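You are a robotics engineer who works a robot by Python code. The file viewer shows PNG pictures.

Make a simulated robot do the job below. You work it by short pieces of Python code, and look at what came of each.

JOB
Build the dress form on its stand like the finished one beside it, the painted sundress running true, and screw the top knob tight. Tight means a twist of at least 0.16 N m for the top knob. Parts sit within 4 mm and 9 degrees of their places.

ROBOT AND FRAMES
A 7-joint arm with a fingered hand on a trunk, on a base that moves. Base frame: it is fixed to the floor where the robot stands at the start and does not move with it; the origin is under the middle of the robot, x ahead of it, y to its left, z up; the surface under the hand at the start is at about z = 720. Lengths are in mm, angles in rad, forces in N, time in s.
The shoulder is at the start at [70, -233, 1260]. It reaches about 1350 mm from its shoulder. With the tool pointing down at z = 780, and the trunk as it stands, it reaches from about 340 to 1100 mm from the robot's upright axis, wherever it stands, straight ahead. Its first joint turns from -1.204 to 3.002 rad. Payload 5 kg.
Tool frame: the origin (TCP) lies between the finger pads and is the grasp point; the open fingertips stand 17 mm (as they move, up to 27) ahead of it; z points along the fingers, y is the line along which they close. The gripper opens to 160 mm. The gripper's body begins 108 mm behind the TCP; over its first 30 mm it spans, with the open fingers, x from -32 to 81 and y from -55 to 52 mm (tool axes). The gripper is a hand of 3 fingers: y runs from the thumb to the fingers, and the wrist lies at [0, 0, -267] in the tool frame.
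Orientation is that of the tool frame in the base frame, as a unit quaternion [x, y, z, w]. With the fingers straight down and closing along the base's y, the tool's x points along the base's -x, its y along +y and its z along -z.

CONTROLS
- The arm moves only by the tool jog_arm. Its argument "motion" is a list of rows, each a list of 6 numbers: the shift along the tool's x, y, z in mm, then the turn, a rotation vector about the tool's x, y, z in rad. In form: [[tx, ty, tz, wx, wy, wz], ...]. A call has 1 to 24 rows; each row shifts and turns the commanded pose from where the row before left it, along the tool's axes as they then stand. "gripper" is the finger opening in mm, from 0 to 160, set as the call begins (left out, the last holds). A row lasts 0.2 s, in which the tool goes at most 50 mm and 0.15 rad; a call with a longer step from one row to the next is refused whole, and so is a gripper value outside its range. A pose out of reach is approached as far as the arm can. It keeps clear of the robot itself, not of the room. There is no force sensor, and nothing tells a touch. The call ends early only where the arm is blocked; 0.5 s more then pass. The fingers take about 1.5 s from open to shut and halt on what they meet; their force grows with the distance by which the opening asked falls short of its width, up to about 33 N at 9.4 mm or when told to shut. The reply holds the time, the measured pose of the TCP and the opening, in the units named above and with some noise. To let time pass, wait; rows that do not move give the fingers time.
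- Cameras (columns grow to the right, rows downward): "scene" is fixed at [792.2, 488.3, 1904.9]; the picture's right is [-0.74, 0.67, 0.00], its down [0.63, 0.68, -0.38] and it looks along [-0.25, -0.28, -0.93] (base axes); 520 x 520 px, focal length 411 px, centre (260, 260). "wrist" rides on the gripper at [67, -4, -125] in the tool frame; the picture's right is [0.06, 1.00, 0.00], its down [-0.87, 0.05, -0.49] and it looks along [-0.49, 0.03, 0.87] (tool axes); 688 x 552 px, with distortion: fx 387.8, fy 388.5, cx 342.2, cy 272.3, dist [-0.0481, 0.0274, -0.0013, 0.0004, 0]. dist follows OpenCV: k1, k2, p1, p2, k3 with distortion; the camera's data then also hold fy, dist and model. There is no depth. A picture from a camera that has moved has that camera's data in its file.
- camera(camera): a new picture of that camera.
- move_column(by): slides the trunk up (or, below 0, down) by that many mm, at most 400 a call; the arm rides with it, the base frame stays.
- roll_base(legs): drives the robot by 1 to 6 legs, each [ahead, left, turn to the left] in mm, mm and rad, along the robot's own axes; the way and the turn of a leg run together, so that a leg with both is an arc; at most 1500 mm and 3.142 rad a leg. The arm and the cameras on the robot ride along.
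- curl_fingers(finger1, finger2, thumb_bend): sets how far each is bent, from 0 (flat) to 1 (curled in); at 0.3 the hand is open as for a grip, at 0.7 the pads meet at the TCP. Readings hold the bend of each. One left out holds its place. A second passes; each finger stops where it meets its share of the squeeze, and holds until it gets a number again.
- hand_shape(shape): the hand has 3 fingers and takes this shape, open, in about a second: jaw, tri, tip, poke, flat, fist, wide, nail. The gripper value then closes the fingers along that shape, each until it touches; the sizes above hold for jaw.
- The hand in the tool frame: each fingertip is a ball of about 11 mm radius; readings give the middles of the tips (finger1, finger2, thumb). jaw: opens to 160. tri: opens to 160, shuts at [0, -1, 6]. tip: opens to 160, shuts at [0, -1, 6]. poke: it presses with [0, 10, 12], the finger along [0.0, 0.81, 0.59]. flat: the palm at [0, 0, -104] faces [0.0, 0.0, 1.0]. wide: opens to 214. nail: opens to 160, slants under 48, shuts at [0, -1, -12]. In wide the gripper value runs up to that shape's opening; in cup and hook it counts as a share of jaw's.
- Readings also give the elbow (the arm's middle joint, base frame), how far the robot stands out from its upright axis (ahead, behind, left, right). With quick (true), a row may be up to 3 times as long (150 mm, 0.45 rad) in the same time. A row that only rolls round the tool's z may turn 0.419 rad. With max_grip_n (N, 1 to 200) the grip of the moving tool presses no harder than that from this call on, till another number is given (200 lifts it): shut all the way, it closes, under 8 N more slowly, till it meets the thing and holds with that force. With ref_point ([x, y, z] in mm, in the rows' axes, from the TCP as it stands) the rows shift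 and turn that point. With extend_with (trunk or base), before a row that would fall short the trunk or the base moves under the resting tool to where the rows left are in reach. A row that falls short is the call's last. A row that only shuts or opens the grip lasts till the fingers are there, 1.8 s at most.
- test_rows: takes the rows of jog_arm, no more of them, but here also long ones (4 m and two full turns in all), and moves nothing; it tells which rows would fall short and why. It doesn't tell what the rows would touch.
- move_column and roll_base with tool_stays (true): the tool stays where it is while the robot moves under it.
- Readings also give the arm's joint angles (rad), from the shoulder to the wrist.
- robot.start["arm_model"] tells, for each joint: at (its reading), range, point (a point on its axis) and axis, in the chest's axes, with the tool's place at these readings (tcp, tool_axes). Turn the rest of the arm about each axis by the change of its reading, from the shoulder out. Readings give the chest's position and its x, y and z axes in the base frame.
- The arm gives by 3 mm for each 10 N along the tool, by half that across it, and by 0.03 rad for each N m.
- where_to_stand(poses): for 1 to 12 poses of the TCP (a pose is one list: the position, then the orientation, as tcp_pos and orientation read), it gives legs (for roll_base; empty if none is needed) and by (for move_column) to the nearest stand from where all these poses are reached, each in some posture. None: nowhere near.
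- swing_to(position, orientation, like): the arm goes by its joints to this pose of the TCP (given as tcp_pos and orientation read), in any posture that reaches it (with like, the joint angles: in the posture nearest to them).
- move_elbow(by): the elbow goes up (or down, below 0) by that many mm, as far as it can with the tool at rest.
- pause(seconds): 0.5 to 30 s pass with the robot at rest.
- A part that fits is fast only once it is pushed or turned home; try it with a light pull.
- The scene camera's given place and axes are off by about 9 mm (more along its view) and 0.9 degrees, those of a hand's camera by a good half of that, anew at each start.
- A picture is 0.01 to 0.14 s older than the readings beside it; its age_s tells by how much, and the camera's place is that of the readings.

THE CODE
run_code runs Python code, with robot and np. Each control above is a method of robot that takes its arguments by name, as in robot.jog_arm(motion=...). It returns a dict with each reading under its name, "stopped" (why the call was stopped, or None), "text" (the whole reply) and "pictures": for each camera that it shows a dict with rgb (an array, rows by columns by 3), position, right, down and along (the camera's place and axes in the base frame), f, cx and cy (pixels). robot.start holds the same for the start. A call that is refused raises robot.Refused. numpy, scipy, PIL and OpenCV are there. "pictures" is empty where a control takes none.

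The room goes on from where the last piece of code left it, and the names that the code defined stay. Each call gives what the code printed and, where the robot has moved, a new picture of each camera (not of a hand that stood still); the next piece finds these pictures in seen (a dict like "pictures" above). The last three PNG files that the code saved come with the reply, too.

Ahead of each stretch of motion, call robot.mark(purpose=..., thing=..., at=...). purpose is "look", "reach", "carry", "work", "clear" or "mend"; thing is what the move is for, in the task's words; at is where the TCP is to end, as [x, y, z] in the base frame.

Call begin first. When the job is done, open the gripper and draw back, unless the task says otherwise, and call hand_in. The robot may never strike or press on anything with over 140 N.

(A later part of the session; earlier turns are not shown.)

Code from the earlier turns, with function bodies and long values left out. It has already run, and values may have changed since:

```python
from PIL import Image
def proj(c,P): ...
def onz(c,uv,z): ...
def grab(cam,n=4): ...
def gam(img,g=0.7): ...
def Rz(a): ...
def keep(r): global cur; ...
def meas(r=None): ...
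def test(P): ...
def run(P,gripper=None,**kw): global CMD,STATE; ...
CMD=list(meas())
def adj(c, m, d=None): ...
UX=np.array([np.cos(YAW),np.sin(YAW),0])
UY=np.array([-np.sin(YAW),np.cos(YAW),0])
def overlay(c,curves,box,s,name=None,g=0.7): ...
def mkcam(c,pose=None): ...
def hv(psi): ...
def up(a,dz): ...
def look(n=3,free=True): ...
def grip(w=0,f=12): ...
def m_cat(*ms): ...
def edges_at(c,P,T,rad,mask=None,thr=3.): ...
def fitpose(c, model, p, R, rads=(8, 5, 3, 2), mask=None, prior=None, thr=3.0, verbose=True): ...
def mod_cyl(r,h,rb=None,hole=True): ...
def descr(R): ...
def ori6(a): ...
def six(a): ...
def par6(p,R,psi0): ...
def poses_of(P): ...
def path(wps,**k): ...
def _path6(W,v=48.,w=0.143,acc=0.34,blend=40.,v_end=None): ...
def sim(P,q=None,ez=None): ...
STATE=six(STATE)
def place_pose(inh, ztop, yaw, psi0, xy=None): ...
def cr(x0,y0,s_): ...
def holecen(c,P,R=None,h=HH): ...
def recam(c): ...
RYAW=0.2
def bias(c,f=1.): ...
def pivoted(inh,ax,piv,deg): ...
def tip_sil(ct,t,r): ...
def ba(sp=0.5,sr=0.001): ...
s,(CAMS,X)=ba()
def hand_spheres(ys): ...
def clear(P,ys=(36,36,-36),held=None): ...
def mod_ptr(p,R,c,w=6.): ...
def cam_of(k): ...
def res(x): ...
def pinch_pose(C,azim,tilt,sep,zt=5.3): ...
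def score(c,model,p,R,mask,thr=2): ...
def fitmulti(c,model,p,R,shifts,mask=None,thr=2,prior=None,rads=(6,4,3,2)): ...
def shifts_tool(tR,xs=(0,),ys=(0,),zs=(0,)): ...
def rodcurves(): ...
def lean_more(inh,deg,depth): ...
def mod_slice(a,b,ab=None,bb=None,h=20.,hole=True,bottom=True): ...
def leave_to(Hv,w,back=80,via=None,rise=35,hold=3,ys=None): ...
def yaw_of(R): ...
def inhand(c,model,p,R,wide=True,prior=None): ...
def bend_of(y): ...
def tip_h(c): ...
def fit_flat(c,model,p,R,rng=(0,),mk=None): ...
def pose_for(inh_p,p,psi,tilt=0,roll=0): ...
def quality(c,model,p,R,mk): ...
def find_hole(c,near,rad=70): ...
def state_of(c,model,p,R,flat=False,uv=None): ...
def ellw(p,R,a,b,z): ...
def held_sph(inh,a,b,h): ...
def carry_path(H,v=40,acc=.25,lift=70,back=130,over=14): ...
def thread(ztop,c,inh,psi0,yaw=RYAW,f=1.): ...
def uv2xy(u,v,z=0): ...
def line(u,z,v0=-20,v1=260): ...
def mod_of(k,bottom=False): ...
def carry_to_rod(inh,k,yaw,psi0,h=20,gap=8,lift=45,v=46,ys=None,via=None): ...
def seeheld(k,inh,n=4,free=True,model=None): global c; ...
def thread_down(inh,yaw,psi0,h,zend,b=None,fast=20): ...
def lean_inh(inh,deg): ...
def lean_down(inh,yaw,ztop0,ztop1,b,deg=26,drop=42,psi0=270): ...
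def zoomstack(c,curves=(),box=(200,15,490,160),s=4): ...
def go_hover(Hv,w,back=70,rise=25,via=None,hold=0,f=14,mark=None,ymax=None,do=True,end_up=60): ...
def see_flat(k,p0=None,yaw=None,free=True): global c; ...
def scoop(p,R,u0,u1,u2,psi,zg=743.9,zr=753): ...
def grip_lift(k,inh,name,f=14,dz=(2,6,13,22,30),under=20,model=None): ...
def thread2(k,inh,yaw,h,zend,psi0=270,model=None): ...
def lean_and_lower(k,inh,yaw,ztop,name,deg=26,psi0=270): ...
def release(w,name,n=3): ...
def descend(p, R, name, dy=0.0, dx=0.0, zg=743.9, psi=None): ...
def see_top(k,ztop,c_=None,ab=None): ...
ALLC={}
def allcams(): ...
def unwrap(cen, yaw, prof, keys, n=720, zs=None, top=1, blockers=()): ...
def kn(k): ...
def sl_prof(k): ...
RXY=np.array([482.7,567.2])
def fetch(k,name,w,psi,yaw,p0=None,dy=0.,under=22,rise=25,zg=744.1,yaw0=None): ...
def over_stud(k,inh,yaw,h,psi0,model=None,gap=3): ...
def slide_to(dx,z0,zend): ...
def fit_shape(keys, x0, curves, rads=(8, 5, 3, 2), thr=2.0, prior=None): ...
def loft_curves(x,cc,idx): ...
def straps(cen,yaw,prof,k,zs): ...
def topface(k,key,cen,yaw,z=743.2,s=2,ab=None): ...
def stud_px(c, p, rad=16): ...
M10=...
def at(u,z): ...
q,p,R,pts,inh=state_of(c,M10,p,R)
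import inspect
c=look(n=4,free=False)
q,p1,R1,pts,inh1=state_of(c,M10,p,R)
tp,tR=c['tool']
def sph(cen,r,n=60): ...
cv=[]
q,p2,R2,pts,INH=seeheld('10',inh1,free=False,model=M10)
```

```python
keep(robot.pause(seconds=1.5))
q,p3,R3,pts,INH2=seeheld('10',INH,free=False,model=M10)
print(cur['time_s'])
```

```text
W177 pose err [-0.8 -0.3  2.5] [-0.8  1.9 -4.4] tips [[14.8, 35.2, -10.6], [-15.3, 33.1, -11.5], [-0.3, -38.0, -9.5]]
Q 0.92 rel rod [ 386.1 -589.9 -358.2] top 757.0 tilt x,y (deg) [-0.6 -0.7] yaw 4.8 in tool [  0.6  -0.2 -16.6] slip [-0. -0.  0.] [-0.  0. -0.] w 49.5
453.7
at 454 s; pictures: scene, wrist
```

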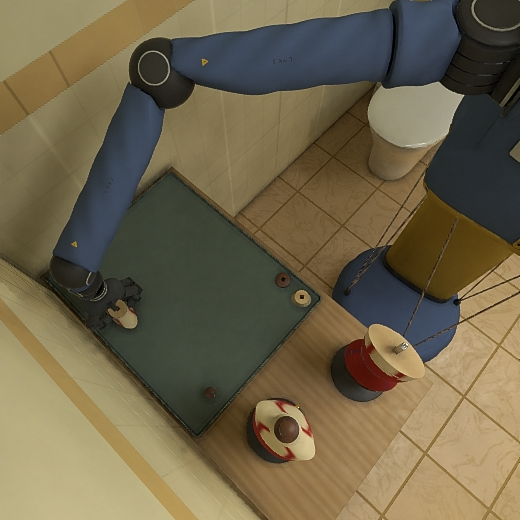

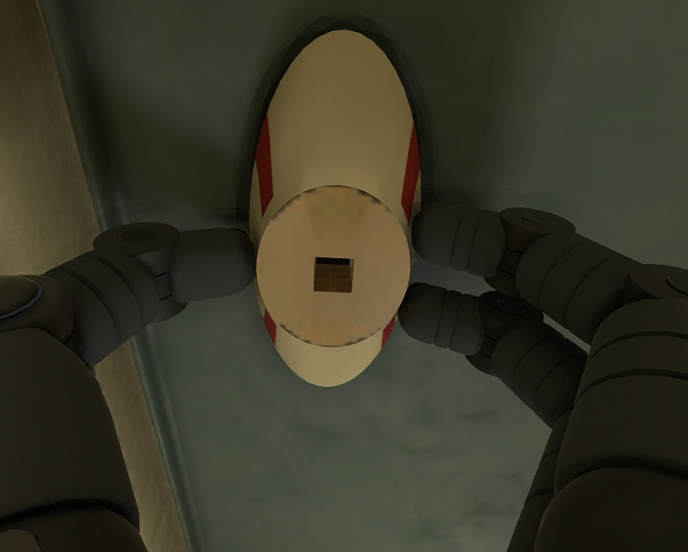

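```python
INH=INH2
H,P,ok,cl=carry_to_rod(INH,(70,31),RYAW,270)
print(H,ok)
print(P.round(0))
```

```text
21 {'rod': (8.9, 20), 'stack': (58.4, 20), 'model': (113.1, 12), 'back': (42.3, 0), 'right': (189.1, 0), 'floor': (8.2, 0)} every row is in reach
fingertips at the last pose, as now bent (base frame): [[447.0, 553.0, 1138.0], [448.0, 583.0, 1139.0], [520.0, 568.0, 1136.0]]
[ 482.3  567.4 1126.6  269.9   -0.7   -0.8] True
[[ 866.  -17.  750.  275.   -0.   -0.]
 [ 857.   -5.  773.  275.   -0.   -0.]
 [ 838.   18.  801.  274.   -0.   -0.]
 [ 815.   49.  825.  274.   -0.   -0.]
 [ 792.   79.  850.  274.   -0.   -0.]
 [ 768.  110.  874.  274.   -0.   -0.]
 [ 745.  140.  899.  273.   -0.   -0.]
 [ 722.  171.  924.  273.   -0.   -0.]
 [ 698.  201.  948.  273.   -0.   -0.]
 [ 675.  232.  973.  273.   -0.   -0.]
 [ 652.  262.  997.  272.   -0.   -0.]
 [ 628.  292. 1022.  272.   -0.   -0.]
 [ 605.  323. 1046.  272.   -0.   -1.]
 [ 582.  353. 1071.  271.   -0.   -1.]
 [ 559.  385. 1095.  271.   -1.   -1.]
 [ 537.  420. 1113.  271.   -1.   -1.]
 [ 518.  460. 1125.  271.   -1.   -1.]
 [ 501.  502. 1130.  270.   -1.   -1.]
 [ 491.  535. 1129.  270.   -1.   -1.]
 [ 485.  556. 1128.  270.   -1.   -1.]
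 [ 482.  567. 1127.  270.   -1.   -1.]]
at 454 s; pictures: scene, wrist
```

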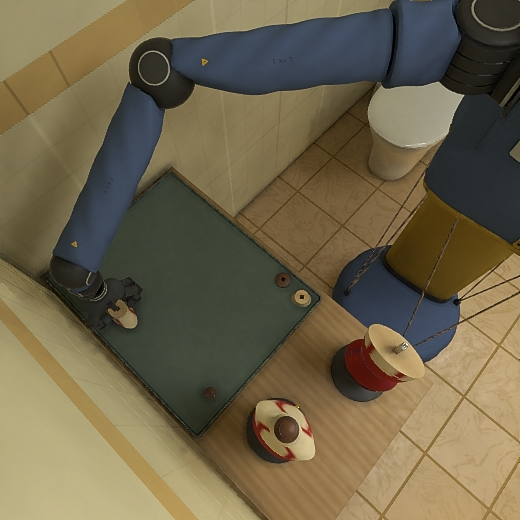

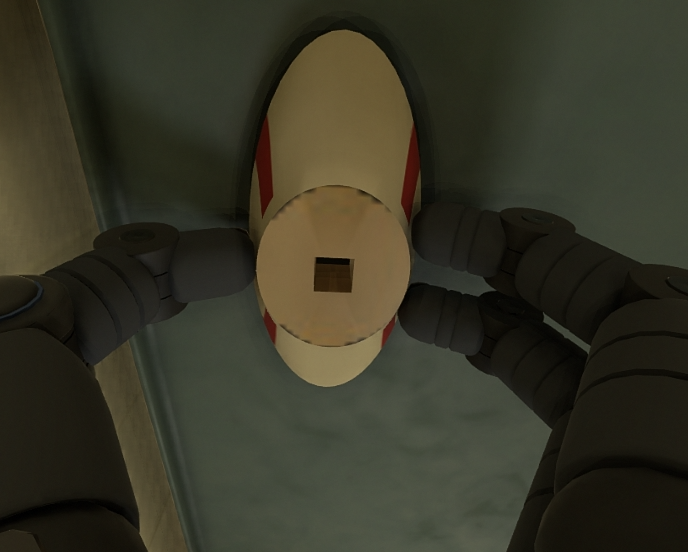

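```python
H,P,ok,cl=carry_to_rod(INH,(70,31),RYAW,270,v=41)
assert ok and len(P)<=24
robot.mark(purpose='carry',thing='slice 13 (shoulders)',at=H[:3].tolist())
run(P)
q,p3,R3,pts,INH2=seeheld('10',INH,model=M10)
```

```text
24 {'rod': (8.9, 23), 'stack': (58.4, 23), 'model': (113.1, 14), 'back': (41.9, 0), 'right': (188.3, 0), 'floor': (6.5, 0)} every row is in reach
fingertips at the last pose, as now bent (base frame): [[446.0, 552.0, 1138.0], [447.0, 582.0, 1139.0], [519.0, 567.0, 1136.0]]
t 458.8 pos [ 481.5  567.5 1125.4] err [-0.8  0.1 -1.2] rot err mrad [-3.7 -1.2 -3.1] w 29.6 q [2.07, 0.405, -1.88, 2.344, -1.19, 0.272, 0.499] elbow [575.3, 184.1, 1632.7]
W178 pose err [-1.3 -0.  -0.8] [-3.6 -0.7 -3.2] tips [[15.0, 26.1, -11.8], [-15.2, 25.2, -11.7], [0.1, -27.4, -12.8]]
Q 0.25 [ 477.5  567.4 1135.6] tilt x,y (deg) [-15.5  -5. ] yaw -2.4 in tool [ 0.2  3.7 -9.8] [0.103, 0.283, -0.954] tips [[-20.1, -15.0, 9.8], [-20.9, 15.0, 6.3], [30.6, 1.1, -6.0]]
Q 0.25 rel rod [-5.3  0.4 20.4] top 1135.6 tilt x,y (deg) [-15.5  -5. ] yaw -2.4 in tool [ 0.2  3.7 -9.8] slip [-0.5  3.9  6.8] [15.5 -5.7  2.5] w 29.6
at 459 s; pictures: scene, wrist
```

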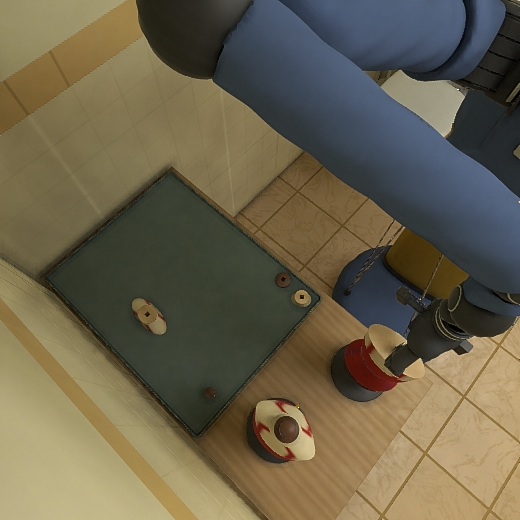

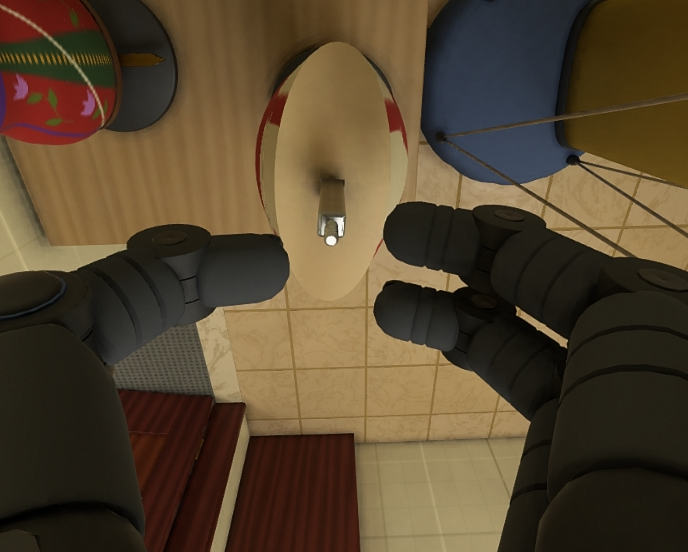

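```python
s,_=grab('scene',8)
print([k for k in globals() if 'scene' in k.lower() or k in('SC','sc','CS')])
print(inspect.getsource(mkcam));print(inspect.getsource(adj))
print(type(CAMS), CAMS.keys() if isinstance(CAMS,dict) else len(CAMS))
Image.fromarray(gam(s['rgb'],.7)[280:350,110:190]).resize((960,840),Image.BICUBIC).save('s1.png')
Image.fromarray(gam(cam_of('W137')['rgb'],.6)).save('s2.png')
Image.fromarray(gam(cam_of('W165')['rgb'],.6)).save('s3.png')
```

```text
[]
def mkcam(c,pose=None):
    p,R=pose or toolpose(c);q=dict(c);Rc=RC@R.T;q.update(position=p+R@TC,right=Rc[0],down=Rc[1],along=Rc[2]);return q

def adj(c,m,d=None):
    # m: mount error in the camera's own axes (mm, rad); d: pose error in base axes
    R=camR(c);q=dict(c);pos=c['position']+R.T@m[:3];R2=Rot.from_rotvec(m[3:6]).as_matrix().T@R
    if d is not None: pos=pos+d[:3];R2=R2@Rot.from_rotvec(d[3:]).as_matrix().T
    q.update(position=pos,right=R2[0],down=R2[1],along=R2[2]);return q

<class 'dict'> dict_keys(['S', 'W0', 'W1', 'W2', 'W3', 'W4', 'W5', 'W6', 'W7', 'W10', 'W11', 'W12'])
at 459 s; pictures: s1.png, s2.png, s3.png
```

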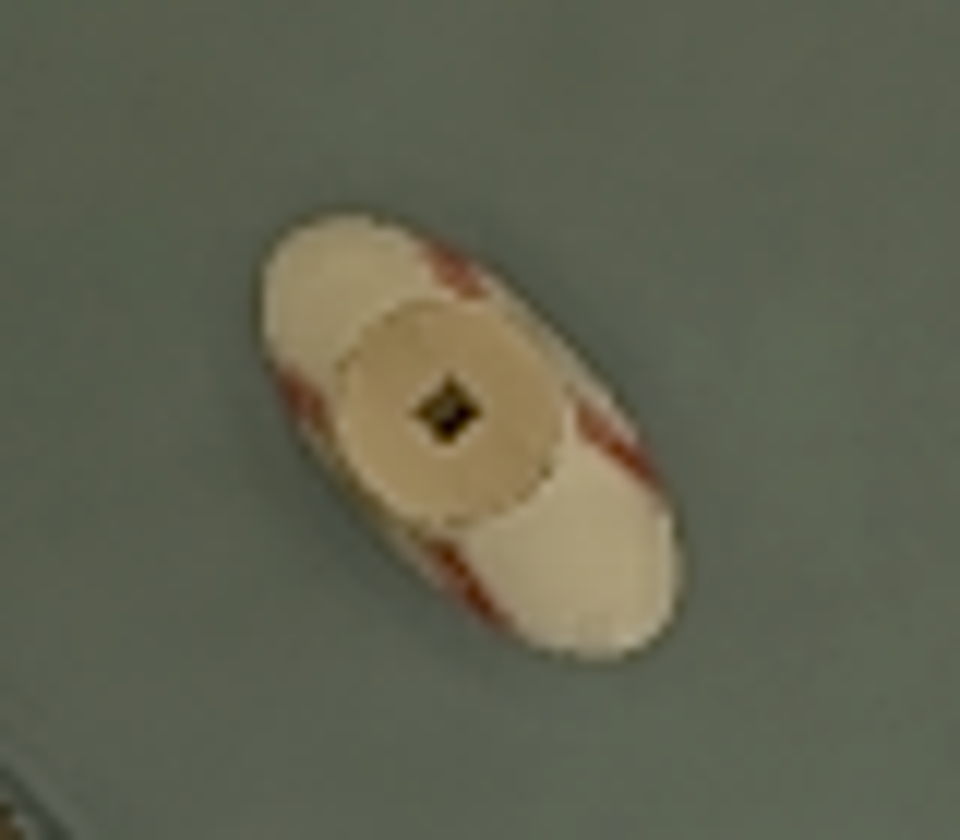

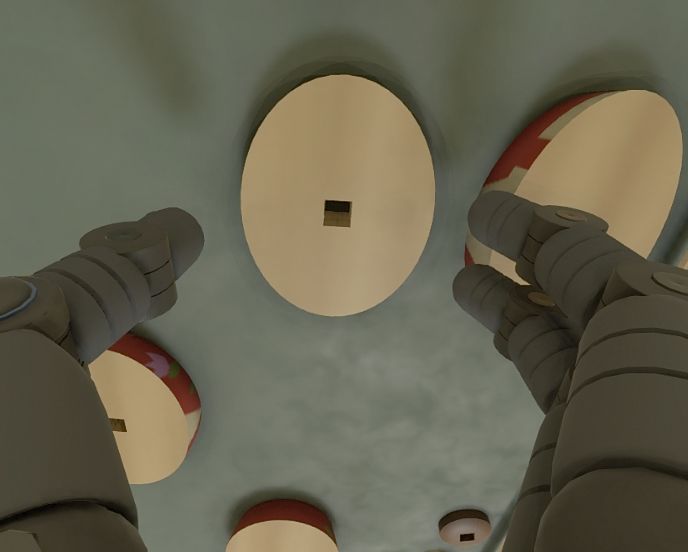

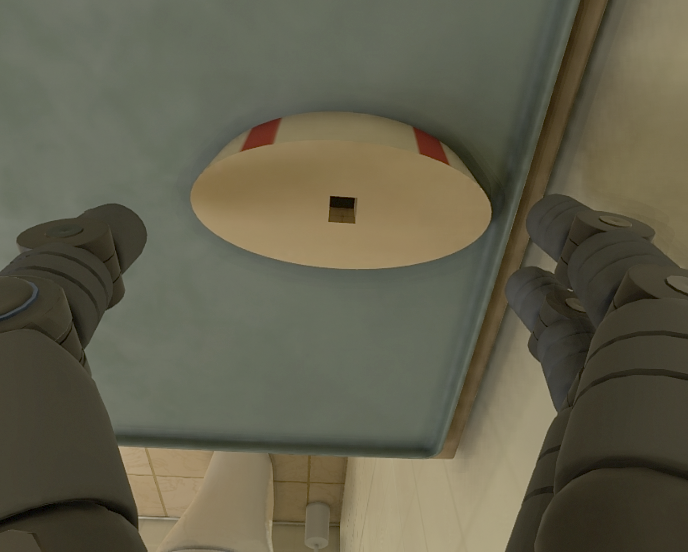

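```python
cs=dict(CAMS['S']);cs['rgb']=s['rgb'];cs.pop('_f',None)
def S12(x,y): return np.array([[110+(x+.5)/12-.5,280+(y+.5)/12-.5]])
print('hole',onz(cs,S12(447,410),744))
print('neck by scene',onz(cs,np.array([[301.5,297.5]]),744),'knob',onz(cs,np.array([[210,394.]]),757))
p0=onz(cs,S12(447,410),744)[0]
for y0 in(-10,5,20):
    p,R,pts=fitpose(cs,M10,p0.copy(),Rz(np.radians(y0)),rads=(4,3,2,1.5),thr=2,prior=[8,8,.3,.003,.003,.3],verbose=False);print(p,descr(R),quality(cs,M10,p,R,None) if True else '')
allcams()
res=[]
for k,cc in ALLC.items():
    pts_=np.array([uv2xy(u,325,730) for u in np.linspace(480,900,22)]);uv=proj(cc,pts_);d=(pts_-cc['position'])@cc['along']
    ok=(d>0)&(uv[:,0]>5)&(uv[:,0]<683)&(uv[:,1]>5)&(uv[:,1]<547)&(np.linalg.norm(pts_-cc['position'],axis=1)/np.maximum(d,1)<1.6)
    ok=np.array([o and not cc['mk'][int(a[1]),int(a[0])] for o,a in zip(ok,uv)])
    if ok.sum()>2: res.append((np.linalg.norm(pts_[ok]-cc['position'],axis=1).min().round(),k,int(ok.sum()),round(cc['position']@UX),round(cc['position']@UY),round(cc['position'][2])))
print(sorted(res)[:25])
```

```text
hole [[816.6  42.3 744. ]]
neck by scene [[454.4 310.  744. ]] knob [[824.4 336.6 757. ]]
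Traceback (most recent call last):
  File "code184", line 7, in <module>
    p,R,pts=fitpose(cs,M10,p0.copy(),Rz(np.radians(y0)),rads=(4,3,2,1.5),thr=2,prior=[8,8,.3,.003,.003,.3],verbose=False);print(p,descr(R),quality(cs,M10,p,R,None) if True else '')
                                                                                                                                           ~~~~~~~^^^^^^^^^^^^^^^^^
  File "code73", line 4, in quality
    vis&=mk[np.clip(uv[:,1].astype(int),0,551),np.clip(uv[:,0].astype(int),0,687)]==0
         ~~^^^^^^^^^^^^^^^^^^^^^^^^^^^^^^^^^^^^^^^^^^^^^^^^^^^^^^^^^^^^^^^^^^^^^^^
TypeError: 'NoneType' object is not subscriptable
at 459 s; pictures: none, as the robot has not moved
```

```python
for y0 in(-10,5,20):
    p,R,pts=fitpose(cs,M10,p0.copy(),Rz(np.radians(y0)),rads=(4,3,2,1.5),thr=2,prior=[8,8,.3,.003,.003,.3],verbose=False);print(p,descr(R))
allcams()
res=[]
for k,cc in ALLC.items():
    pts_=np.array([uv2xy(u,325,730) for u in np.linspace(480,900,22)]);uv=proj(cc,pts_);d=(pts_-cc['position'])@cc['along']
    ok=(d>0)&(uv[:,0]>5)&(uv[:,0]<683)&(uv[:,1]>5)&(uv[:,1]<547)&(np.linalg.norm(pts_-cc['position'],axis=1)/np.maximum(d,1)<1.6)
    ok=np.array([o and not cc['mk'][int(a[1]),int(a[0])] for o,a in zip(ok,uv)])
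    if ok.sum()>2: res.append((float(np.linalg.norm(pts_[ok]-cc['position'],axis=1).min().round()),k,int(ok.sum()),round(cc['position']@UX),round(cc['position']@UY),round(cc['position'][2])))
for r_ in sorted(res)[:25]:print(r_)
```

```text
[816.9  42.7 744. ] tilt x,y (deg) [ 0.  -0.1] yaw 2.2
[816.9  42.7 744. ] tilt x,y (deg) [ 0.  -0.1] yaw 2.2
[816.9  42.7 744. ] tilt x,y (deg) [ 0.  -0.1] yaw 2.2
(152.0, 'W23', 3, 830, 240, 852)
(161.0, 'W16', 3, 806, 240, 856)
(161.0, 'W18', 3, 806, 240, 855)
(164.0, 'W17', 3, 806, 241, 859)
(165.0, 'W25', 3, 816, 227, 861)
(166.0, 'W8', 12, 448, 212, 840)
(176.0, 'W32', 4, 842, 221, 872)
(183.0, 'W28', 4, 842, 213, 874)
(194.0, 'W15', 3, 806, 241, 896)
(197.0, 'W7', 14, 448, 210, 886)
(197.0, 'W9', 12, 448, 210, 887)
(198.0, 'W22', 4, 817, 231, 903)
(203.0, 'W19', 5, 813, 230, 910)
(216.0, 'W145', 8, 633, 162, 871)
(217.0, 'W98', 9, 762, 161, 872)
(229.0, 'W3', 15, 511, 236, 911)
(237.0, 'W146', 9, 633, 161, 901)
(238.0, 'W99', 9, 761, 161, 903)
(239.0, 'W36', 5, 735, 149, 878)
(246.0, 'W97', 10, 762, 160, 912)
(247.0, 'W144', 10, 631, 160, 914)
(368.0, 'W153', 12, 748, -1, 902)
(373.0, 'W151', 12, 745, 0, 913)
(465.0, 'W0', 22, 492, 358, 1194)
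(466.0, 'W164', 8, 595, 519, 1154)
at 459 s; pictures: none, as the robot has not moved
```

```python
PS,RS=p.copy(),R.copy()
for i,k in enumerate(['W8','W145','W0']):
    Image.fromarray(gam(ALLC[k]['rgb'],.55)).resize((1376,1104),Image.BICUBIC).save('s%d.png'%(i+1))
```

```text
at 459 s; pictures: s1.png, s2.png, s3.png
```

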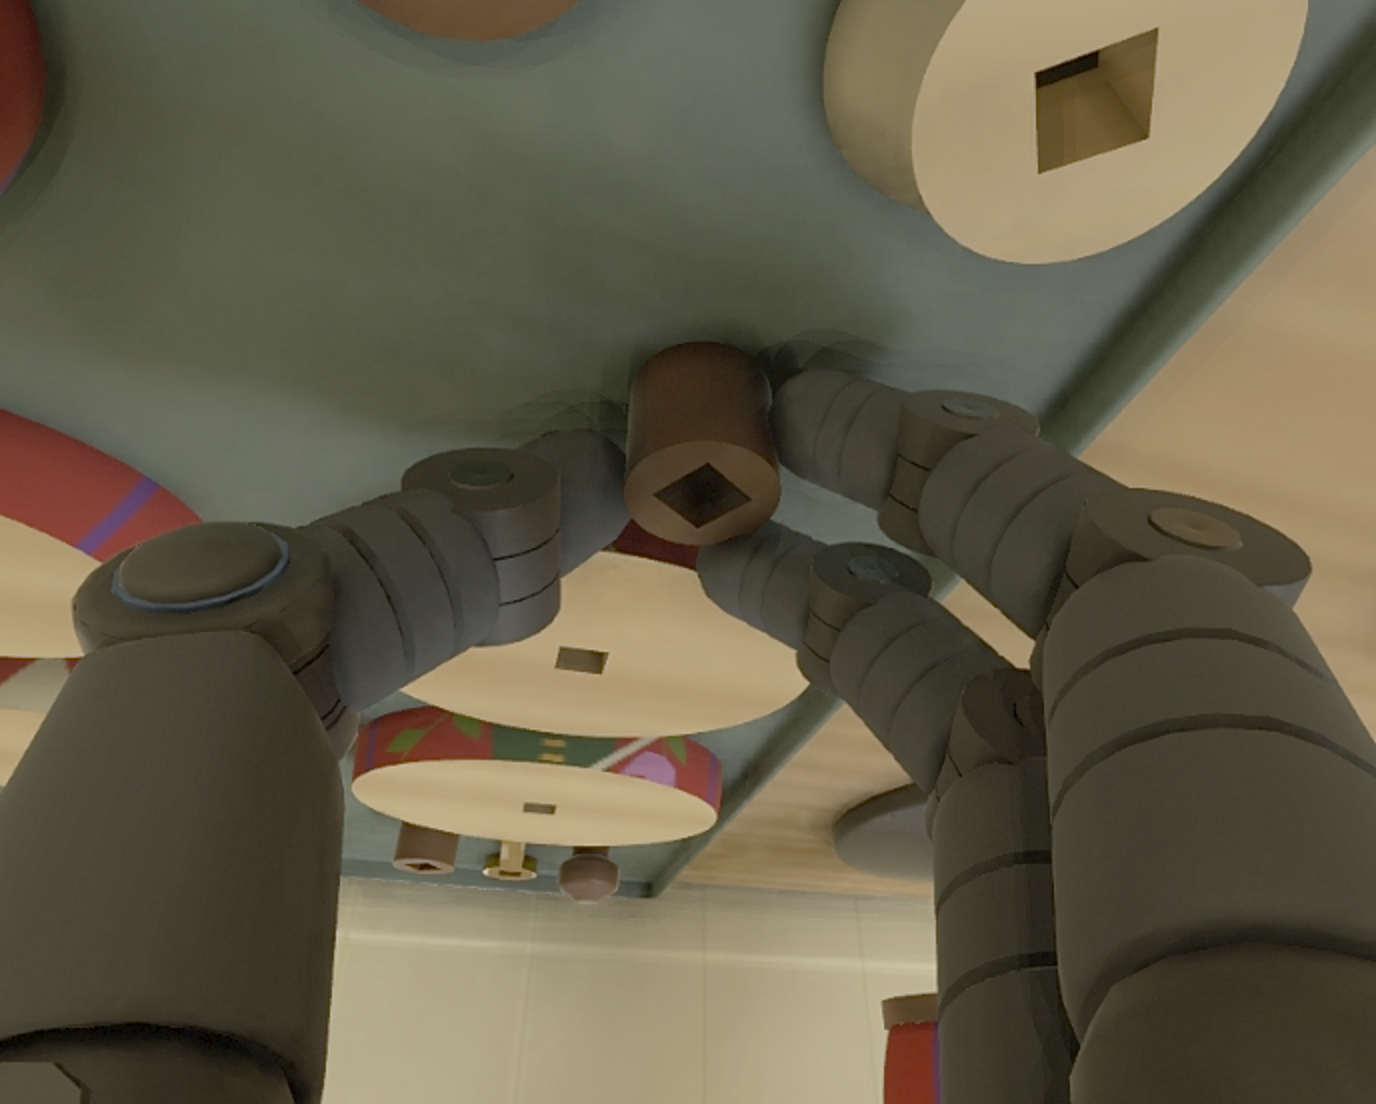

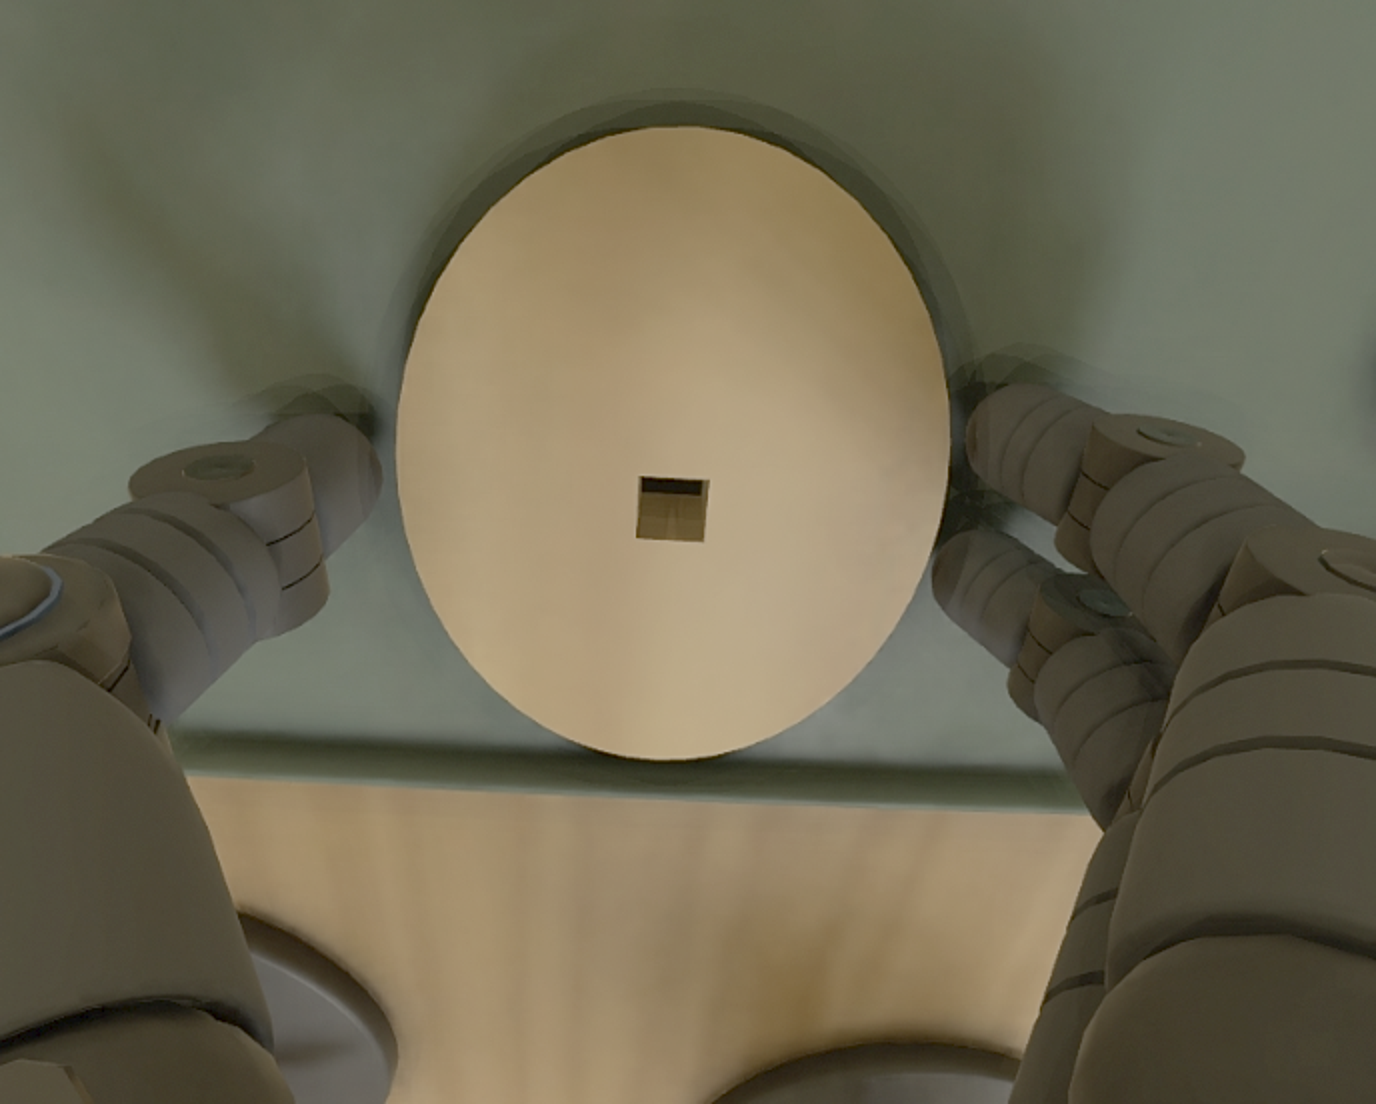

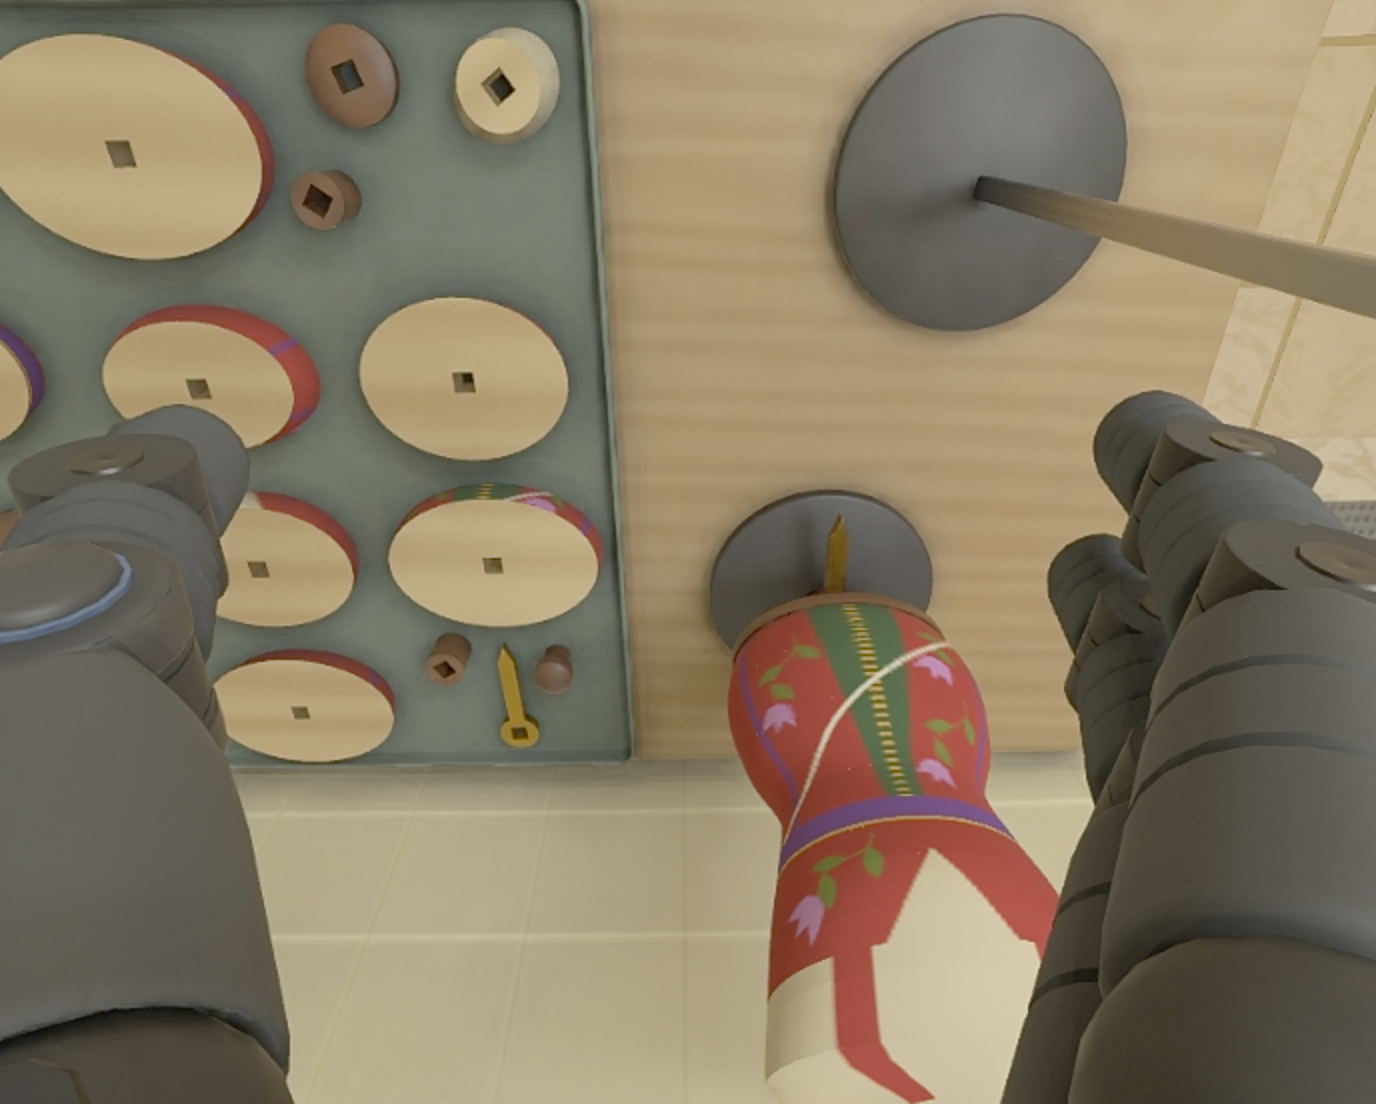

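```python
from scipy.ndimage import map_coordinates
def rimrays(k,us,zref=732):
    cc=ALLC[k];im=cc['rgb'].astype(float);out=[]
    for u in us:
        vs=np.arange(305,360,.1);P_=np.array([uv2xy(u,v,zref) for v in vs]);uv=proj(cc,P_)
        if (uv[:,0].min()<2 or uv[:,0].max()>685 or uv[:,1].min()<2 or uv[:,1].max()>549) or ((P_-cc['position'])@cc['along']).min()<0:continue
        if cc['mk'][uv[:,1].astype(int),uv[:,0].astype(int)].any():continue
        col=np.stack([map_coordinates(im[...,j],[uv[:,1],uv[:,0]],order=1) for j in range(3)],1)
        f=(col[:,0]-col[:,1])/(col.sum(1)+1)
        a,b=np.median(f[100:160]),np.median(f[-80:])
        if b-a<.04:continue
        i=np.where(f<(a+b)/2)[0].max();out.append((u,vs[i]))
    return np.array(out)
for k in ['W8','W7','W9','W3','W145','W146','W144','W98','W99','W97','W0','W164','W163','W162','W161','W160','W150','W143','W23','W16']:
    if k not in ALLC: continue
    o=rimrays(k,np.arange(470,900,12));cp=ALLC[k]['position']
    if len(o)>1:
        v=np.median(o[:,1]);print(k,'cam v,z %.0f %.0f'%(cp@UY,cp[2]),'slope dv/dz %.2f'%((v-cp@UY)/(732-cp[2])),'u %.0f..%.0f'%(o[0,0],o[-1,0]),'v at z=732: %.1f'%v,'fit',np.polyfit(o[:,0]-640,o[:,1],1).round(3))
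```

```text
W98 cam v,z 161 872 slope dv/dz -1.37 u 782..818 v at z=732: 352.8 fit [  0.2 324.4]
W99 cam v,z 161 903 slope dv/dz -1.11 u 782..806 v at z=732: 350.9 fit [  0.5 264.3]
W97 cam v,z 160 912 slope dv/dz -1.08 u 794..806 v at z=732: 353.1 fit [ -0.1 367.7]
at 459 s; pictures: none, as the robot has not moved
```

```python
def rimrays(k,us,zref=732,v0=318,v1=352):
    cc=ALLC[k];im=cc['rgb'].astype(float);out=[]
    for u in us:
        vs=np.arange(v0,v1,.1);P_=np.array([uv2xy(u,v,zref) for v in vs]);uv=proj(cc,P_)
        if (uv[:,0].min()<2 or uv[:,0].max()>685 or uv[:,1].min()<2 or uv[:,1].max()>549) or ((P_-cc['position'])@cc['along']).min()<0:continue
        if cc['mk'][uv[:,1].astype(int),uv[:,0].astype(int)].any():continue
        col=np.stack([map_coordinates(im[...,j],[uv[:,1],uv[:,0]],order=1) for j in range(3)],1)
        f=col[:,0]-col[:,1]
        a,b=np.median(f[:40]),np.median(f[-30:])
        if b-a<12 or a>5:continue
        i=np.where(f<(a+b)/2)[0].max();out.append((u,vs[i]))
    return np.array(out)
for k in ALLC:
    o=rimrays(k,np.arange(470,900,12));cp=ALLC[k]['position']
    if len(o)>3:
        v=np.median(o[:,1]);print(k,'cam v,z %.0f %.0f'%(cp@UY,cp[2]),'slope dv/dz %.2f'%((v-cp@UY)/(732-cp[2])),'u %.0f..%.0f'%(o[0,0],o[-1,0]),'v at z=732: %.1f'%v,'fit',np.polyfit(o[:,0]-640,o[:,1],1).round(3).tolist(),len(o))
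```

```text
at 459 s; pictures: none, as the robot has not moved
```

```python
for k,u in(('W145',640),('W0',640),('W8',500),('W7',500)):
    cc=ALLC[k];im=cc['rgb'].astype(float);vs=np.arange(310,375,2.);P_=np.array([uv2xy(u,v,732) for v in vs]);uv=proj(cc,P_)
    col=np.stack([map_coordinates(im[...,j],[uv[:,1],uv[:,0]],order=1) for j in range(3)],1)
    print(k,uv[[0,-1]].round().tolist());print([(int(v),int(a[0]-a[1]),int(a[1])) for v,a in zip(vs,col)])
```

```text
W145 [[309.0, 395.0], [307.0, 472.0]]
[(310, -2, 37), (312, 0, 65), (314, 18, 80), (316, 19, 81), (318, 20, 82), (320, 21, 82), (322, 21, 82), (324, 22, 84), (326, 22, 84), (328, 22, 85), (330, 23, 85), (332, 23, 84), (334, 22, 84), (336, 22, 83), (338, 22, 82), (340, 22, 82), (342, 22, 82), (344, 22, 82), (346, 22, 81), (348, 21, 81), (350, 20, 82), (352, 21, 81), (354, 21, 80), (356, 21, 80), (358, 21, 79), (360, 21, 79), (362, 21, 79), (364, 21, 79), (366, 21, 79), (368, 21, 79), (370, 21, 80), (372, 21, 80), (374, 21, 80)]
W0 [[304.0, 193.0], [356.0, 192.0]]
[(310, -4, 75), (312, 3, 61), (314, 14, 66), (316, 18, 67), (318, 20, 75), (320, 22, 80), (322, 22, 81), (324, 24, 82), (326, 24, 87), (328, 24, 90), (330, 25, 90), (332, 25, 91), (334, 26, 93), (336, 26, 94), (338, 26, 95), (340, 27, 95), (342, 27, 95), (344, 27, 95), (346, 27, 95), (348, 27, 96), (350, 27, 97), (352, 28, 97), (354, 28, 97), (356, 28, 98), (358, 27, 98), (360, 27, 98), (362, 27, 99), (364, 27, 99), (366, 27, 100), (368, 27, 100), (370, 27, 100), (372, 27, 101), (374, 28, 100)]
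W8 [[609.0, 139.0], [766.0, 177.0]]
[(310, -3, 32), (312, -5, 53), (314, 8, 75), (316, 22, 82), (318, 22, 86), (320, 24, 86), (322, 25, 89), (324, 26, 91), (326, 26, 93), (328, 26, 94), (330, 26, 93), (332, 25, 94), (334, 26, 94), (336, 25, 95), (338, 26, 94), (340, 25, 96), (342, 0, 0), (344, 0, 0), (346, 0, 0), (348, 0, 0), (350, 0, 0), (352, 0, 0), (354, 0, 0), (356, 0, 0), (358, 0, 0), (360, 0, 0), (362, 0, 0), (364, 0, 0), (366, 0, 0), (368, 0, 0), (370, 0, 0), (372, 0, 0), (374, 0, 0)]
W7 [[569.0, 72.0], [701.0, 109.0]]
[(310, -4, 47), (312, -4, 69), (314, 18, 71), (316, 20, 77), (318, 20, 82), (320, 23, 84), (322, 23, 88), (324, 23, 89), (326, 25, 89), (328, 25, 90), (330, 25, 91), (332, 26, 91), (334, 25, 91), (336, 25, 92), (338, 25, 92), (340, 25, 91), (342, 25, 93), (344, 25, 93), (346, 26, 93), (348, 25, 94), (350, 26, 93), (352, 25, 94), (354, 26, 94), (356, 26, 94), (358, 25, 94), (360, 26, 95), (362, 27, 95), (364, 27, 95), (366, 27, 95), (368, 0, 0), (370, 0, 0), (372, 0, 0), (374, 0, 0)]
at 459 s; pictures: none, as the robot has not moved
```

```python
rows=[]
for k in ALLC:
    o=rimrays(k,np.arange(470,900,12),v0=296,v1=326);cp=ALLC[k]['position']
    if len(o)>3:
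        v=np.median(o[:,1]);print(k,'cam v,z %.0f %.0f'%(cp@UY,cp[2]),'slope dv/dz %.2f'%((v-cp@UY)/(732-cp[2])),'u %.0f..%.0f'%(o[0,0],o[-1,0]),'v at z=732: %.1f'%v,'fit',np.polyfit(o[:,0]-640,o[:,1],1).round(3).tolist(),len(o))
```

```text
W0 cam v,z 358 1194 slope dv/dz 0.10 u 470..890 v at z=732: 312.8 fit [-0.005, 312.895] 34
W1 cam v,z 354 1322 slope dv/dz 0.07 u 470..890 v at z=732: 311.5 fit [-0.005, 311.638] 35
W2 cam v,z 449 1323 slope dv/dz 0.23 u 470..890 v at z=732: 312.7 fit [-0.005, 312.844] 34
W3 cam v,z 236 911 slope dv/dz -0.42 u 614..890 v at z=732: 311.5 fit [-0.007, 312.164] 21
W7 cam v,z 210 886 slope dv/dz -0.66 u 482..890 v at z=732: 311.5 fit [-0.007, 312.118] 18
W8 cam v,z 212 840 slope dv/dz -0.94 u 494..890 v at z=732: 312.8 fit [-0.005, 313.438] 12
W9 cam v,z 210 887 slope dv/dz -0.65 u 482..890 v at z=732: 310.2 fit [-0.007, 311.165] 15
W16 cam v,z 240 856 slope dv/dz -0.57 u 854..890 v at z=732: 310.8 fit [-0.007, 312.297] 4
W17 cam v,z 241 859 slope dv/dz -0.54 u 854..890 v at z=732: 310.2 fit [-0.008, 311.965] 4
W18 cam v,z 240 855 slope dv/dz -0.57 u 854..890 v at z=732: 310.5 fit [-0.008, 312.383] 4
W19 cam v,z 230 910 slope dv/dz -0.45 u 830..890 v at z=732: 310.1 fit [-0.006, 311.431] 6
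W22 cam v,z 231 903 slope dv/dz -0.47 u 830..890 v at z=732: 311.5 fit [-0.005, 312.586] 6
W23 cam v,z 240 852 slope dv/dz -0.60 u 854..890 v at z=732: 311.8 fit [-0.008, 313.683] 4
W25 cam v,z 227 861 slope dv/dz -0.65 u 842..878 v at z=732: 311.2 fit [-0.005, 312.35] 4
W28 cam v,z 213 874 slope dv/dz -0.69 u 842..890 v at z=732: 311.0 fit [-0.004, 311.942] 5
W32 cam v,z 221 872 slope dv/dz -0.64 u 842..890 v at z=732: 310.7 fit [-0.007, 312.267] 5
W33 cam v,z 537 1254 slope dv/dz 0.43 u 470..626 v at z=732: 315.1 fit [-0.005, 314.703] 14
W34 cam v,z 539 1208 slope dv/dz 0.47 u 470..890 v at z=732: 315.8 fit [-0.003, 315.524] 14
W35 cam v,z 540 1149 slope dv/dz 0.53 u 482..890 v at z=732: 316.8 fit [-0.007, 316.326] 16
W36 cam v,z 149 878 slope dv/dz -1.11 u 794..866 v at z=732: 311.2 fit [-0.009, 312.826] 7
W41 cam v,z -194 869 slope dv/dz -3.68 u 674..890 v at z=732: 310.7 fit [-0.006, 311.189] 6
W42 cam v,z -194 830 slope dv/dz -5.17 u 674..890 v at z=732: 315.3 fit [-0.015, 316.411] 5
W43 cam v,z -193 831 slope dv/dz -5.14 u 674..890 v at z=732: 316.9 fit [-0.02, 317.929] 5
W44 cam v,z -193 830 slope dv/dz -5.21 u 674..890 v at z=732: 316.2 fit [-0.014, 317.131] 5
W45 cam v,z -190 829 slope dv/dz -5.18 u 674..890 v at z=732: 314.0 fit [-0.021, 315.024] 5
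W46 cam v,z -190 830 slope dv/dz -5.14 u 674..890 v at z=732: 315.6 fit [-0.025, 317.099] 5
W47 cam v,z -189 835 slope dv/dz -4.95 u 674..890 v at z=732: 318.9 fit [-0.028, 320.265] 5
W48 cam v,z -190 849 slope dv/dz -4.36 u 674..890 v at z=732: 317.9 fit [-0.024, 318.961] 5
W97 cam v,z 160 912 slope dv/dz -0.85 u 674..854 v at z=732: 312.4 fit [-0.004, 312.811] 13
W98 cam v,z 161 872 slope dv/dz -1.09 u 686..830 v at z=732: 312.6 fit [-0.004, 313.04] 8
W99 cam v,z 161 903 slope dv/dz -0.89 u 686..842 v at z=732: 312.5 fit [-0.006, 313.666] 5
W144 cam v,z 160 914 slope dv/dz -0.83 u 554..722 v at z=732: 311.8 fit [-0.007, 311.76] 15
W145 cam v,z 162 871 slope dv/dz -1.09 u 566..710 v at z=732: 312.8 fit [-0.006, 312.813] 11
W146 cam v,z 161 901 slope dv/dz -0.89 u 566..710 v at z=732: 311.9 fit [-0.006, 312.122] 5
W151 cam v,z -0 913 slope dv/dz -1.73 u 638..842 v at z=732: 312.8 fit [-0.009, 313.615] 18
W153 cam v,z -1 902 slope dv/dz -1.85 u 638..842 v at z=732: 313.7 fit [-0.008, 314.448] 18
W161 cam v,z 522 1269 slope dv/dz 0.38 u 470..638 v at z=732: 315.8 fit [-0.005, 315.42] 15
W162 cam v,z 521 1247 slope dv/dz 0.40 u 470..638 v at z=732: 316.5 fit [-0.009, 315.809] 15
W163 cam v,z 520 1155 slope dv/dz 0.48 u 470..626 v at z=732: 315.9 fit [-0.009, 314.956] 14
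W164 cam v,z 519 1154 slope dv/dz 0.48 u 470..626 v at z=732: 316.8 fit [-0.01, 315.98] 14
W168 cam v,z 521 1268 slope dv/dz 0.38 u 470..638 v at z=732: 315.2 fit [-0.006, 314.833] 15
W169 cam v,z 521 1247 slope dv/dz 0.40 u 470..638 v at z=732: 315.8 fit [-0.009, 315.292] 15
W170 cam v,z 520 1174 slope dv/dz 0.46 u 470..626 v at z=732: 317.2 fit [-0.012, 316.189] 14
W171 cam v,z 520 1173 slope dv/dz 0.46 u 470..626 v at z=732: 315.9 fit [-0.01, 314.998] 14
at 459 s; pictures: none, as the robot has not moved
```

```python
VR=311.5
Hv=np.r_[PS[:2]-[1.5,2.5],785,272.2,0,4.5]
E1=np.r_[uv2xy(640,255,746),364.75,0,4.5];E2=np.r_[uv2xy(640,300,755),364.75,0,20];E3=np.r_[uv2xy(640,303,745),364.75,0,-2];E4=np.r_[RXY,1130,270,0,-17]
print(test(np.array([Hv,up(Hv,-40),(up(Hv,-40)+E1)/2,E1,E2,E3,up(E3,50),E4,up(E4,-60)]))['text'][:400])
robot.mark(purpose='mend',thing='slice 13 (shoulders)',at=Hv[:3].tolist())
r=keep(robot.hand_shape(shape='jaw'));print(r['width'],r['fingertips'])
_m=robot.mark
h=hv(STATE[3]);A=STATE+np.r_[h*75+[0,0,12],0,0,0];d=A[:2]-Hv[:2];d/=np.linalg.norm(d);B=Hv+np.r_[d*45,45,0,0,-.5]
P=path([STATE,A,B,Hv],blend=[45,55],w=.12,v=48)
cl=clear(P,(91,91,-91));t=test(P)['text'];print(len(P),cl,t[:100])
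```

```text
every row is in reach
fingertips at the last pose, as now bent (base frame): [[460.0, 552.0, 1089.0], [460.0, 582.0, 1089.0], [511.0, 567.0, 1074.0]]
156.6 [[15.0, 86.2, 7.8], [-15.0, 85.9, 7.3], [0.4, -87.8, 5.6]]
18 {'rod': (69.4, 0), 'stack': (58.8, 3), 'model': (75.1, 3), 'back': (60.2, 17), 'right': (250.9, 17), 'floor': (36.7, 17)} every row is in reach
fingertips at the last pose, as now bent (base frame): [[731.0, 21.0, 773.0],
at 460 s; pictures: scene, wrist
```

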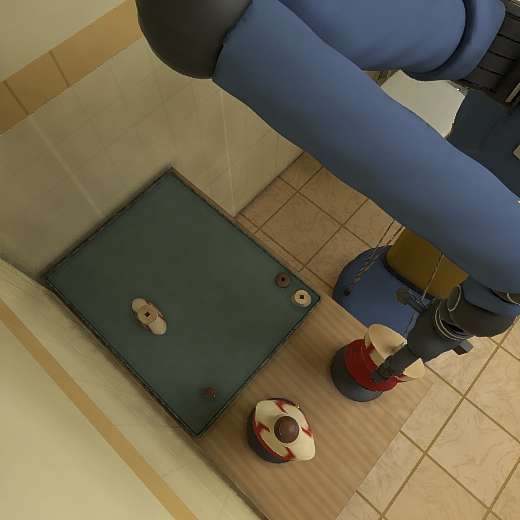

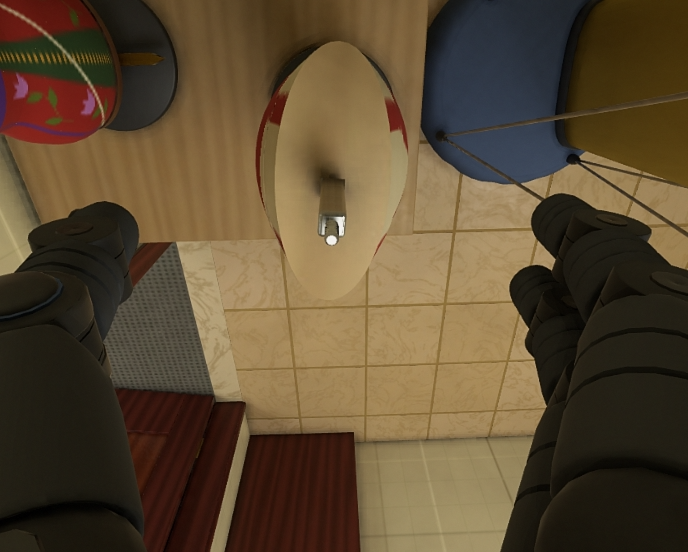

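```python
cl=clear(P,(49,49,-49));print(cl)
assert cl['rod'][0]>15
robot.mark(purpose='mend',thing='slice 13 (shoulders)',at=Hv[:3].tolist())
run(P,gripper=76,max_grip_n=8)
c=look()
q,p,R,pts,inh=state_of(c,M10,np.r_[Hv[:2],743.7],RS,flat=True)
```

```text
{'rod': (32.1, 0), 'stack': (48.7, 3), 'model': (99.6, 4), 'back': (90.6, 17), 'right': (250.9, 17), 'floor': (38.3, 17)}
t 464.0 pos [815.5  38.7 786. ] err [ 0.1 -1.5  1. ] rot err mrad [-0.2  3.6 -0.2] w 76.2 q [1.66, 1.037, -2.225, 1.508, -0.932, 0.03, -0.979] elbow [460.3, -115.8, 1381.7]
W179 pose err [-0.6 -1.6  1.8] [0.2 3.1 0.9] tips [[14.5, 48.2, 6.1], [-14.8, 47.8, 5.4], [-0.2, -49.0, 4.9]]
Q 0.91 [816.   42.5 743.3] tilt x,y (deg) [-0.1 -0.1] yaw 1.8 in tool [-3.9  1.9 43.5] [0.001, -0.074, -0.997] tips [[-48.8, -18.7, 33.9], [-48.7, 10.6, 34.6], [47.9, -3.2, 42.3]]
at 464 s; pictures: scene, wrist
```

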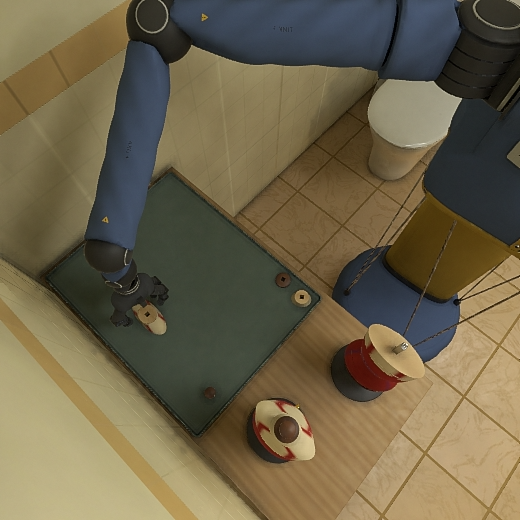

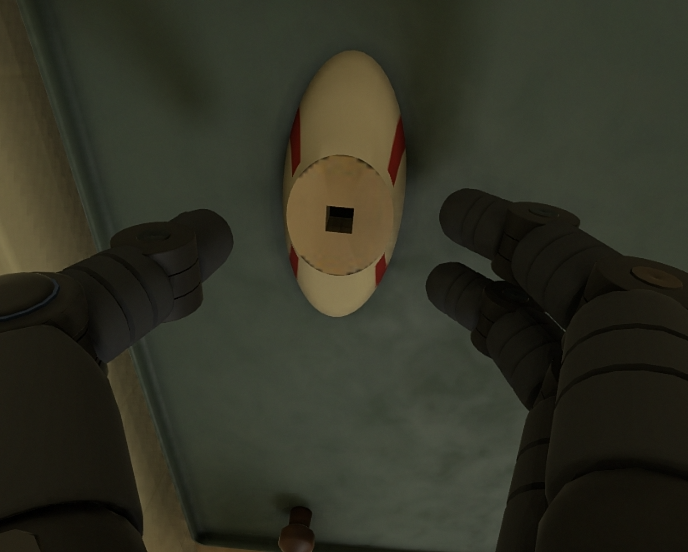

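```python
b=CMD[0]-c['tool'][0]
G=np.r_[p[:2],746.8,271.8,0,3.7];G[:3]+=b-hv(271.8+90)*0.0
d=STATE[2]-G[2];rows=[]
for f,g in((.7,.22),(1,.55),(1,.82),(1,.95),(1,1.)):
    a=STATE+(G-STATE)*f;a[2]=STATE[2]-d*g;rows.append(a)
robot.mark(purpose='mend',thing='slice 13 (shoulders)',at=G[:3].tolist())
run(np.array(rows),gripper=66)
c=look(free=False)
q,p,R,pts,inh=state_of(c,M10,p,R,flat=True)
```

```text
t 465.2 pos [817.1  45.3 743.9] err [ 0.5  1.2 -1.1] rot err mrad [-3.8 -3.4  1. ] w 65.0 q [1.602, 1.011, -2.213, 1.473, -0.906, 0.023, -0.969] elbow [470.2, -105.7, 1356.5]
W180 pose err [ 0.4  0.4 -0. ] [-4.7 -3.2  0.7] tips [[14.5, 43.5, 6.0], [-14.2, 43.6, 6.5], [-0.1, -44.6, 5.1]]
Q 0.93 [817.5  43.2 742.7] tilt x,y (deg) [-0.1 -0. ] yaw 1.9 in tool [ 1.3 -0.4  2.2] [0.005, -0.067, -0.998] tips [[-43.5, -13.1, -6.6], [-43.6, 15.6, -7.3], [44.3, 1.3, 0.1]]
at 465 s; pictures: scene, wrist
```

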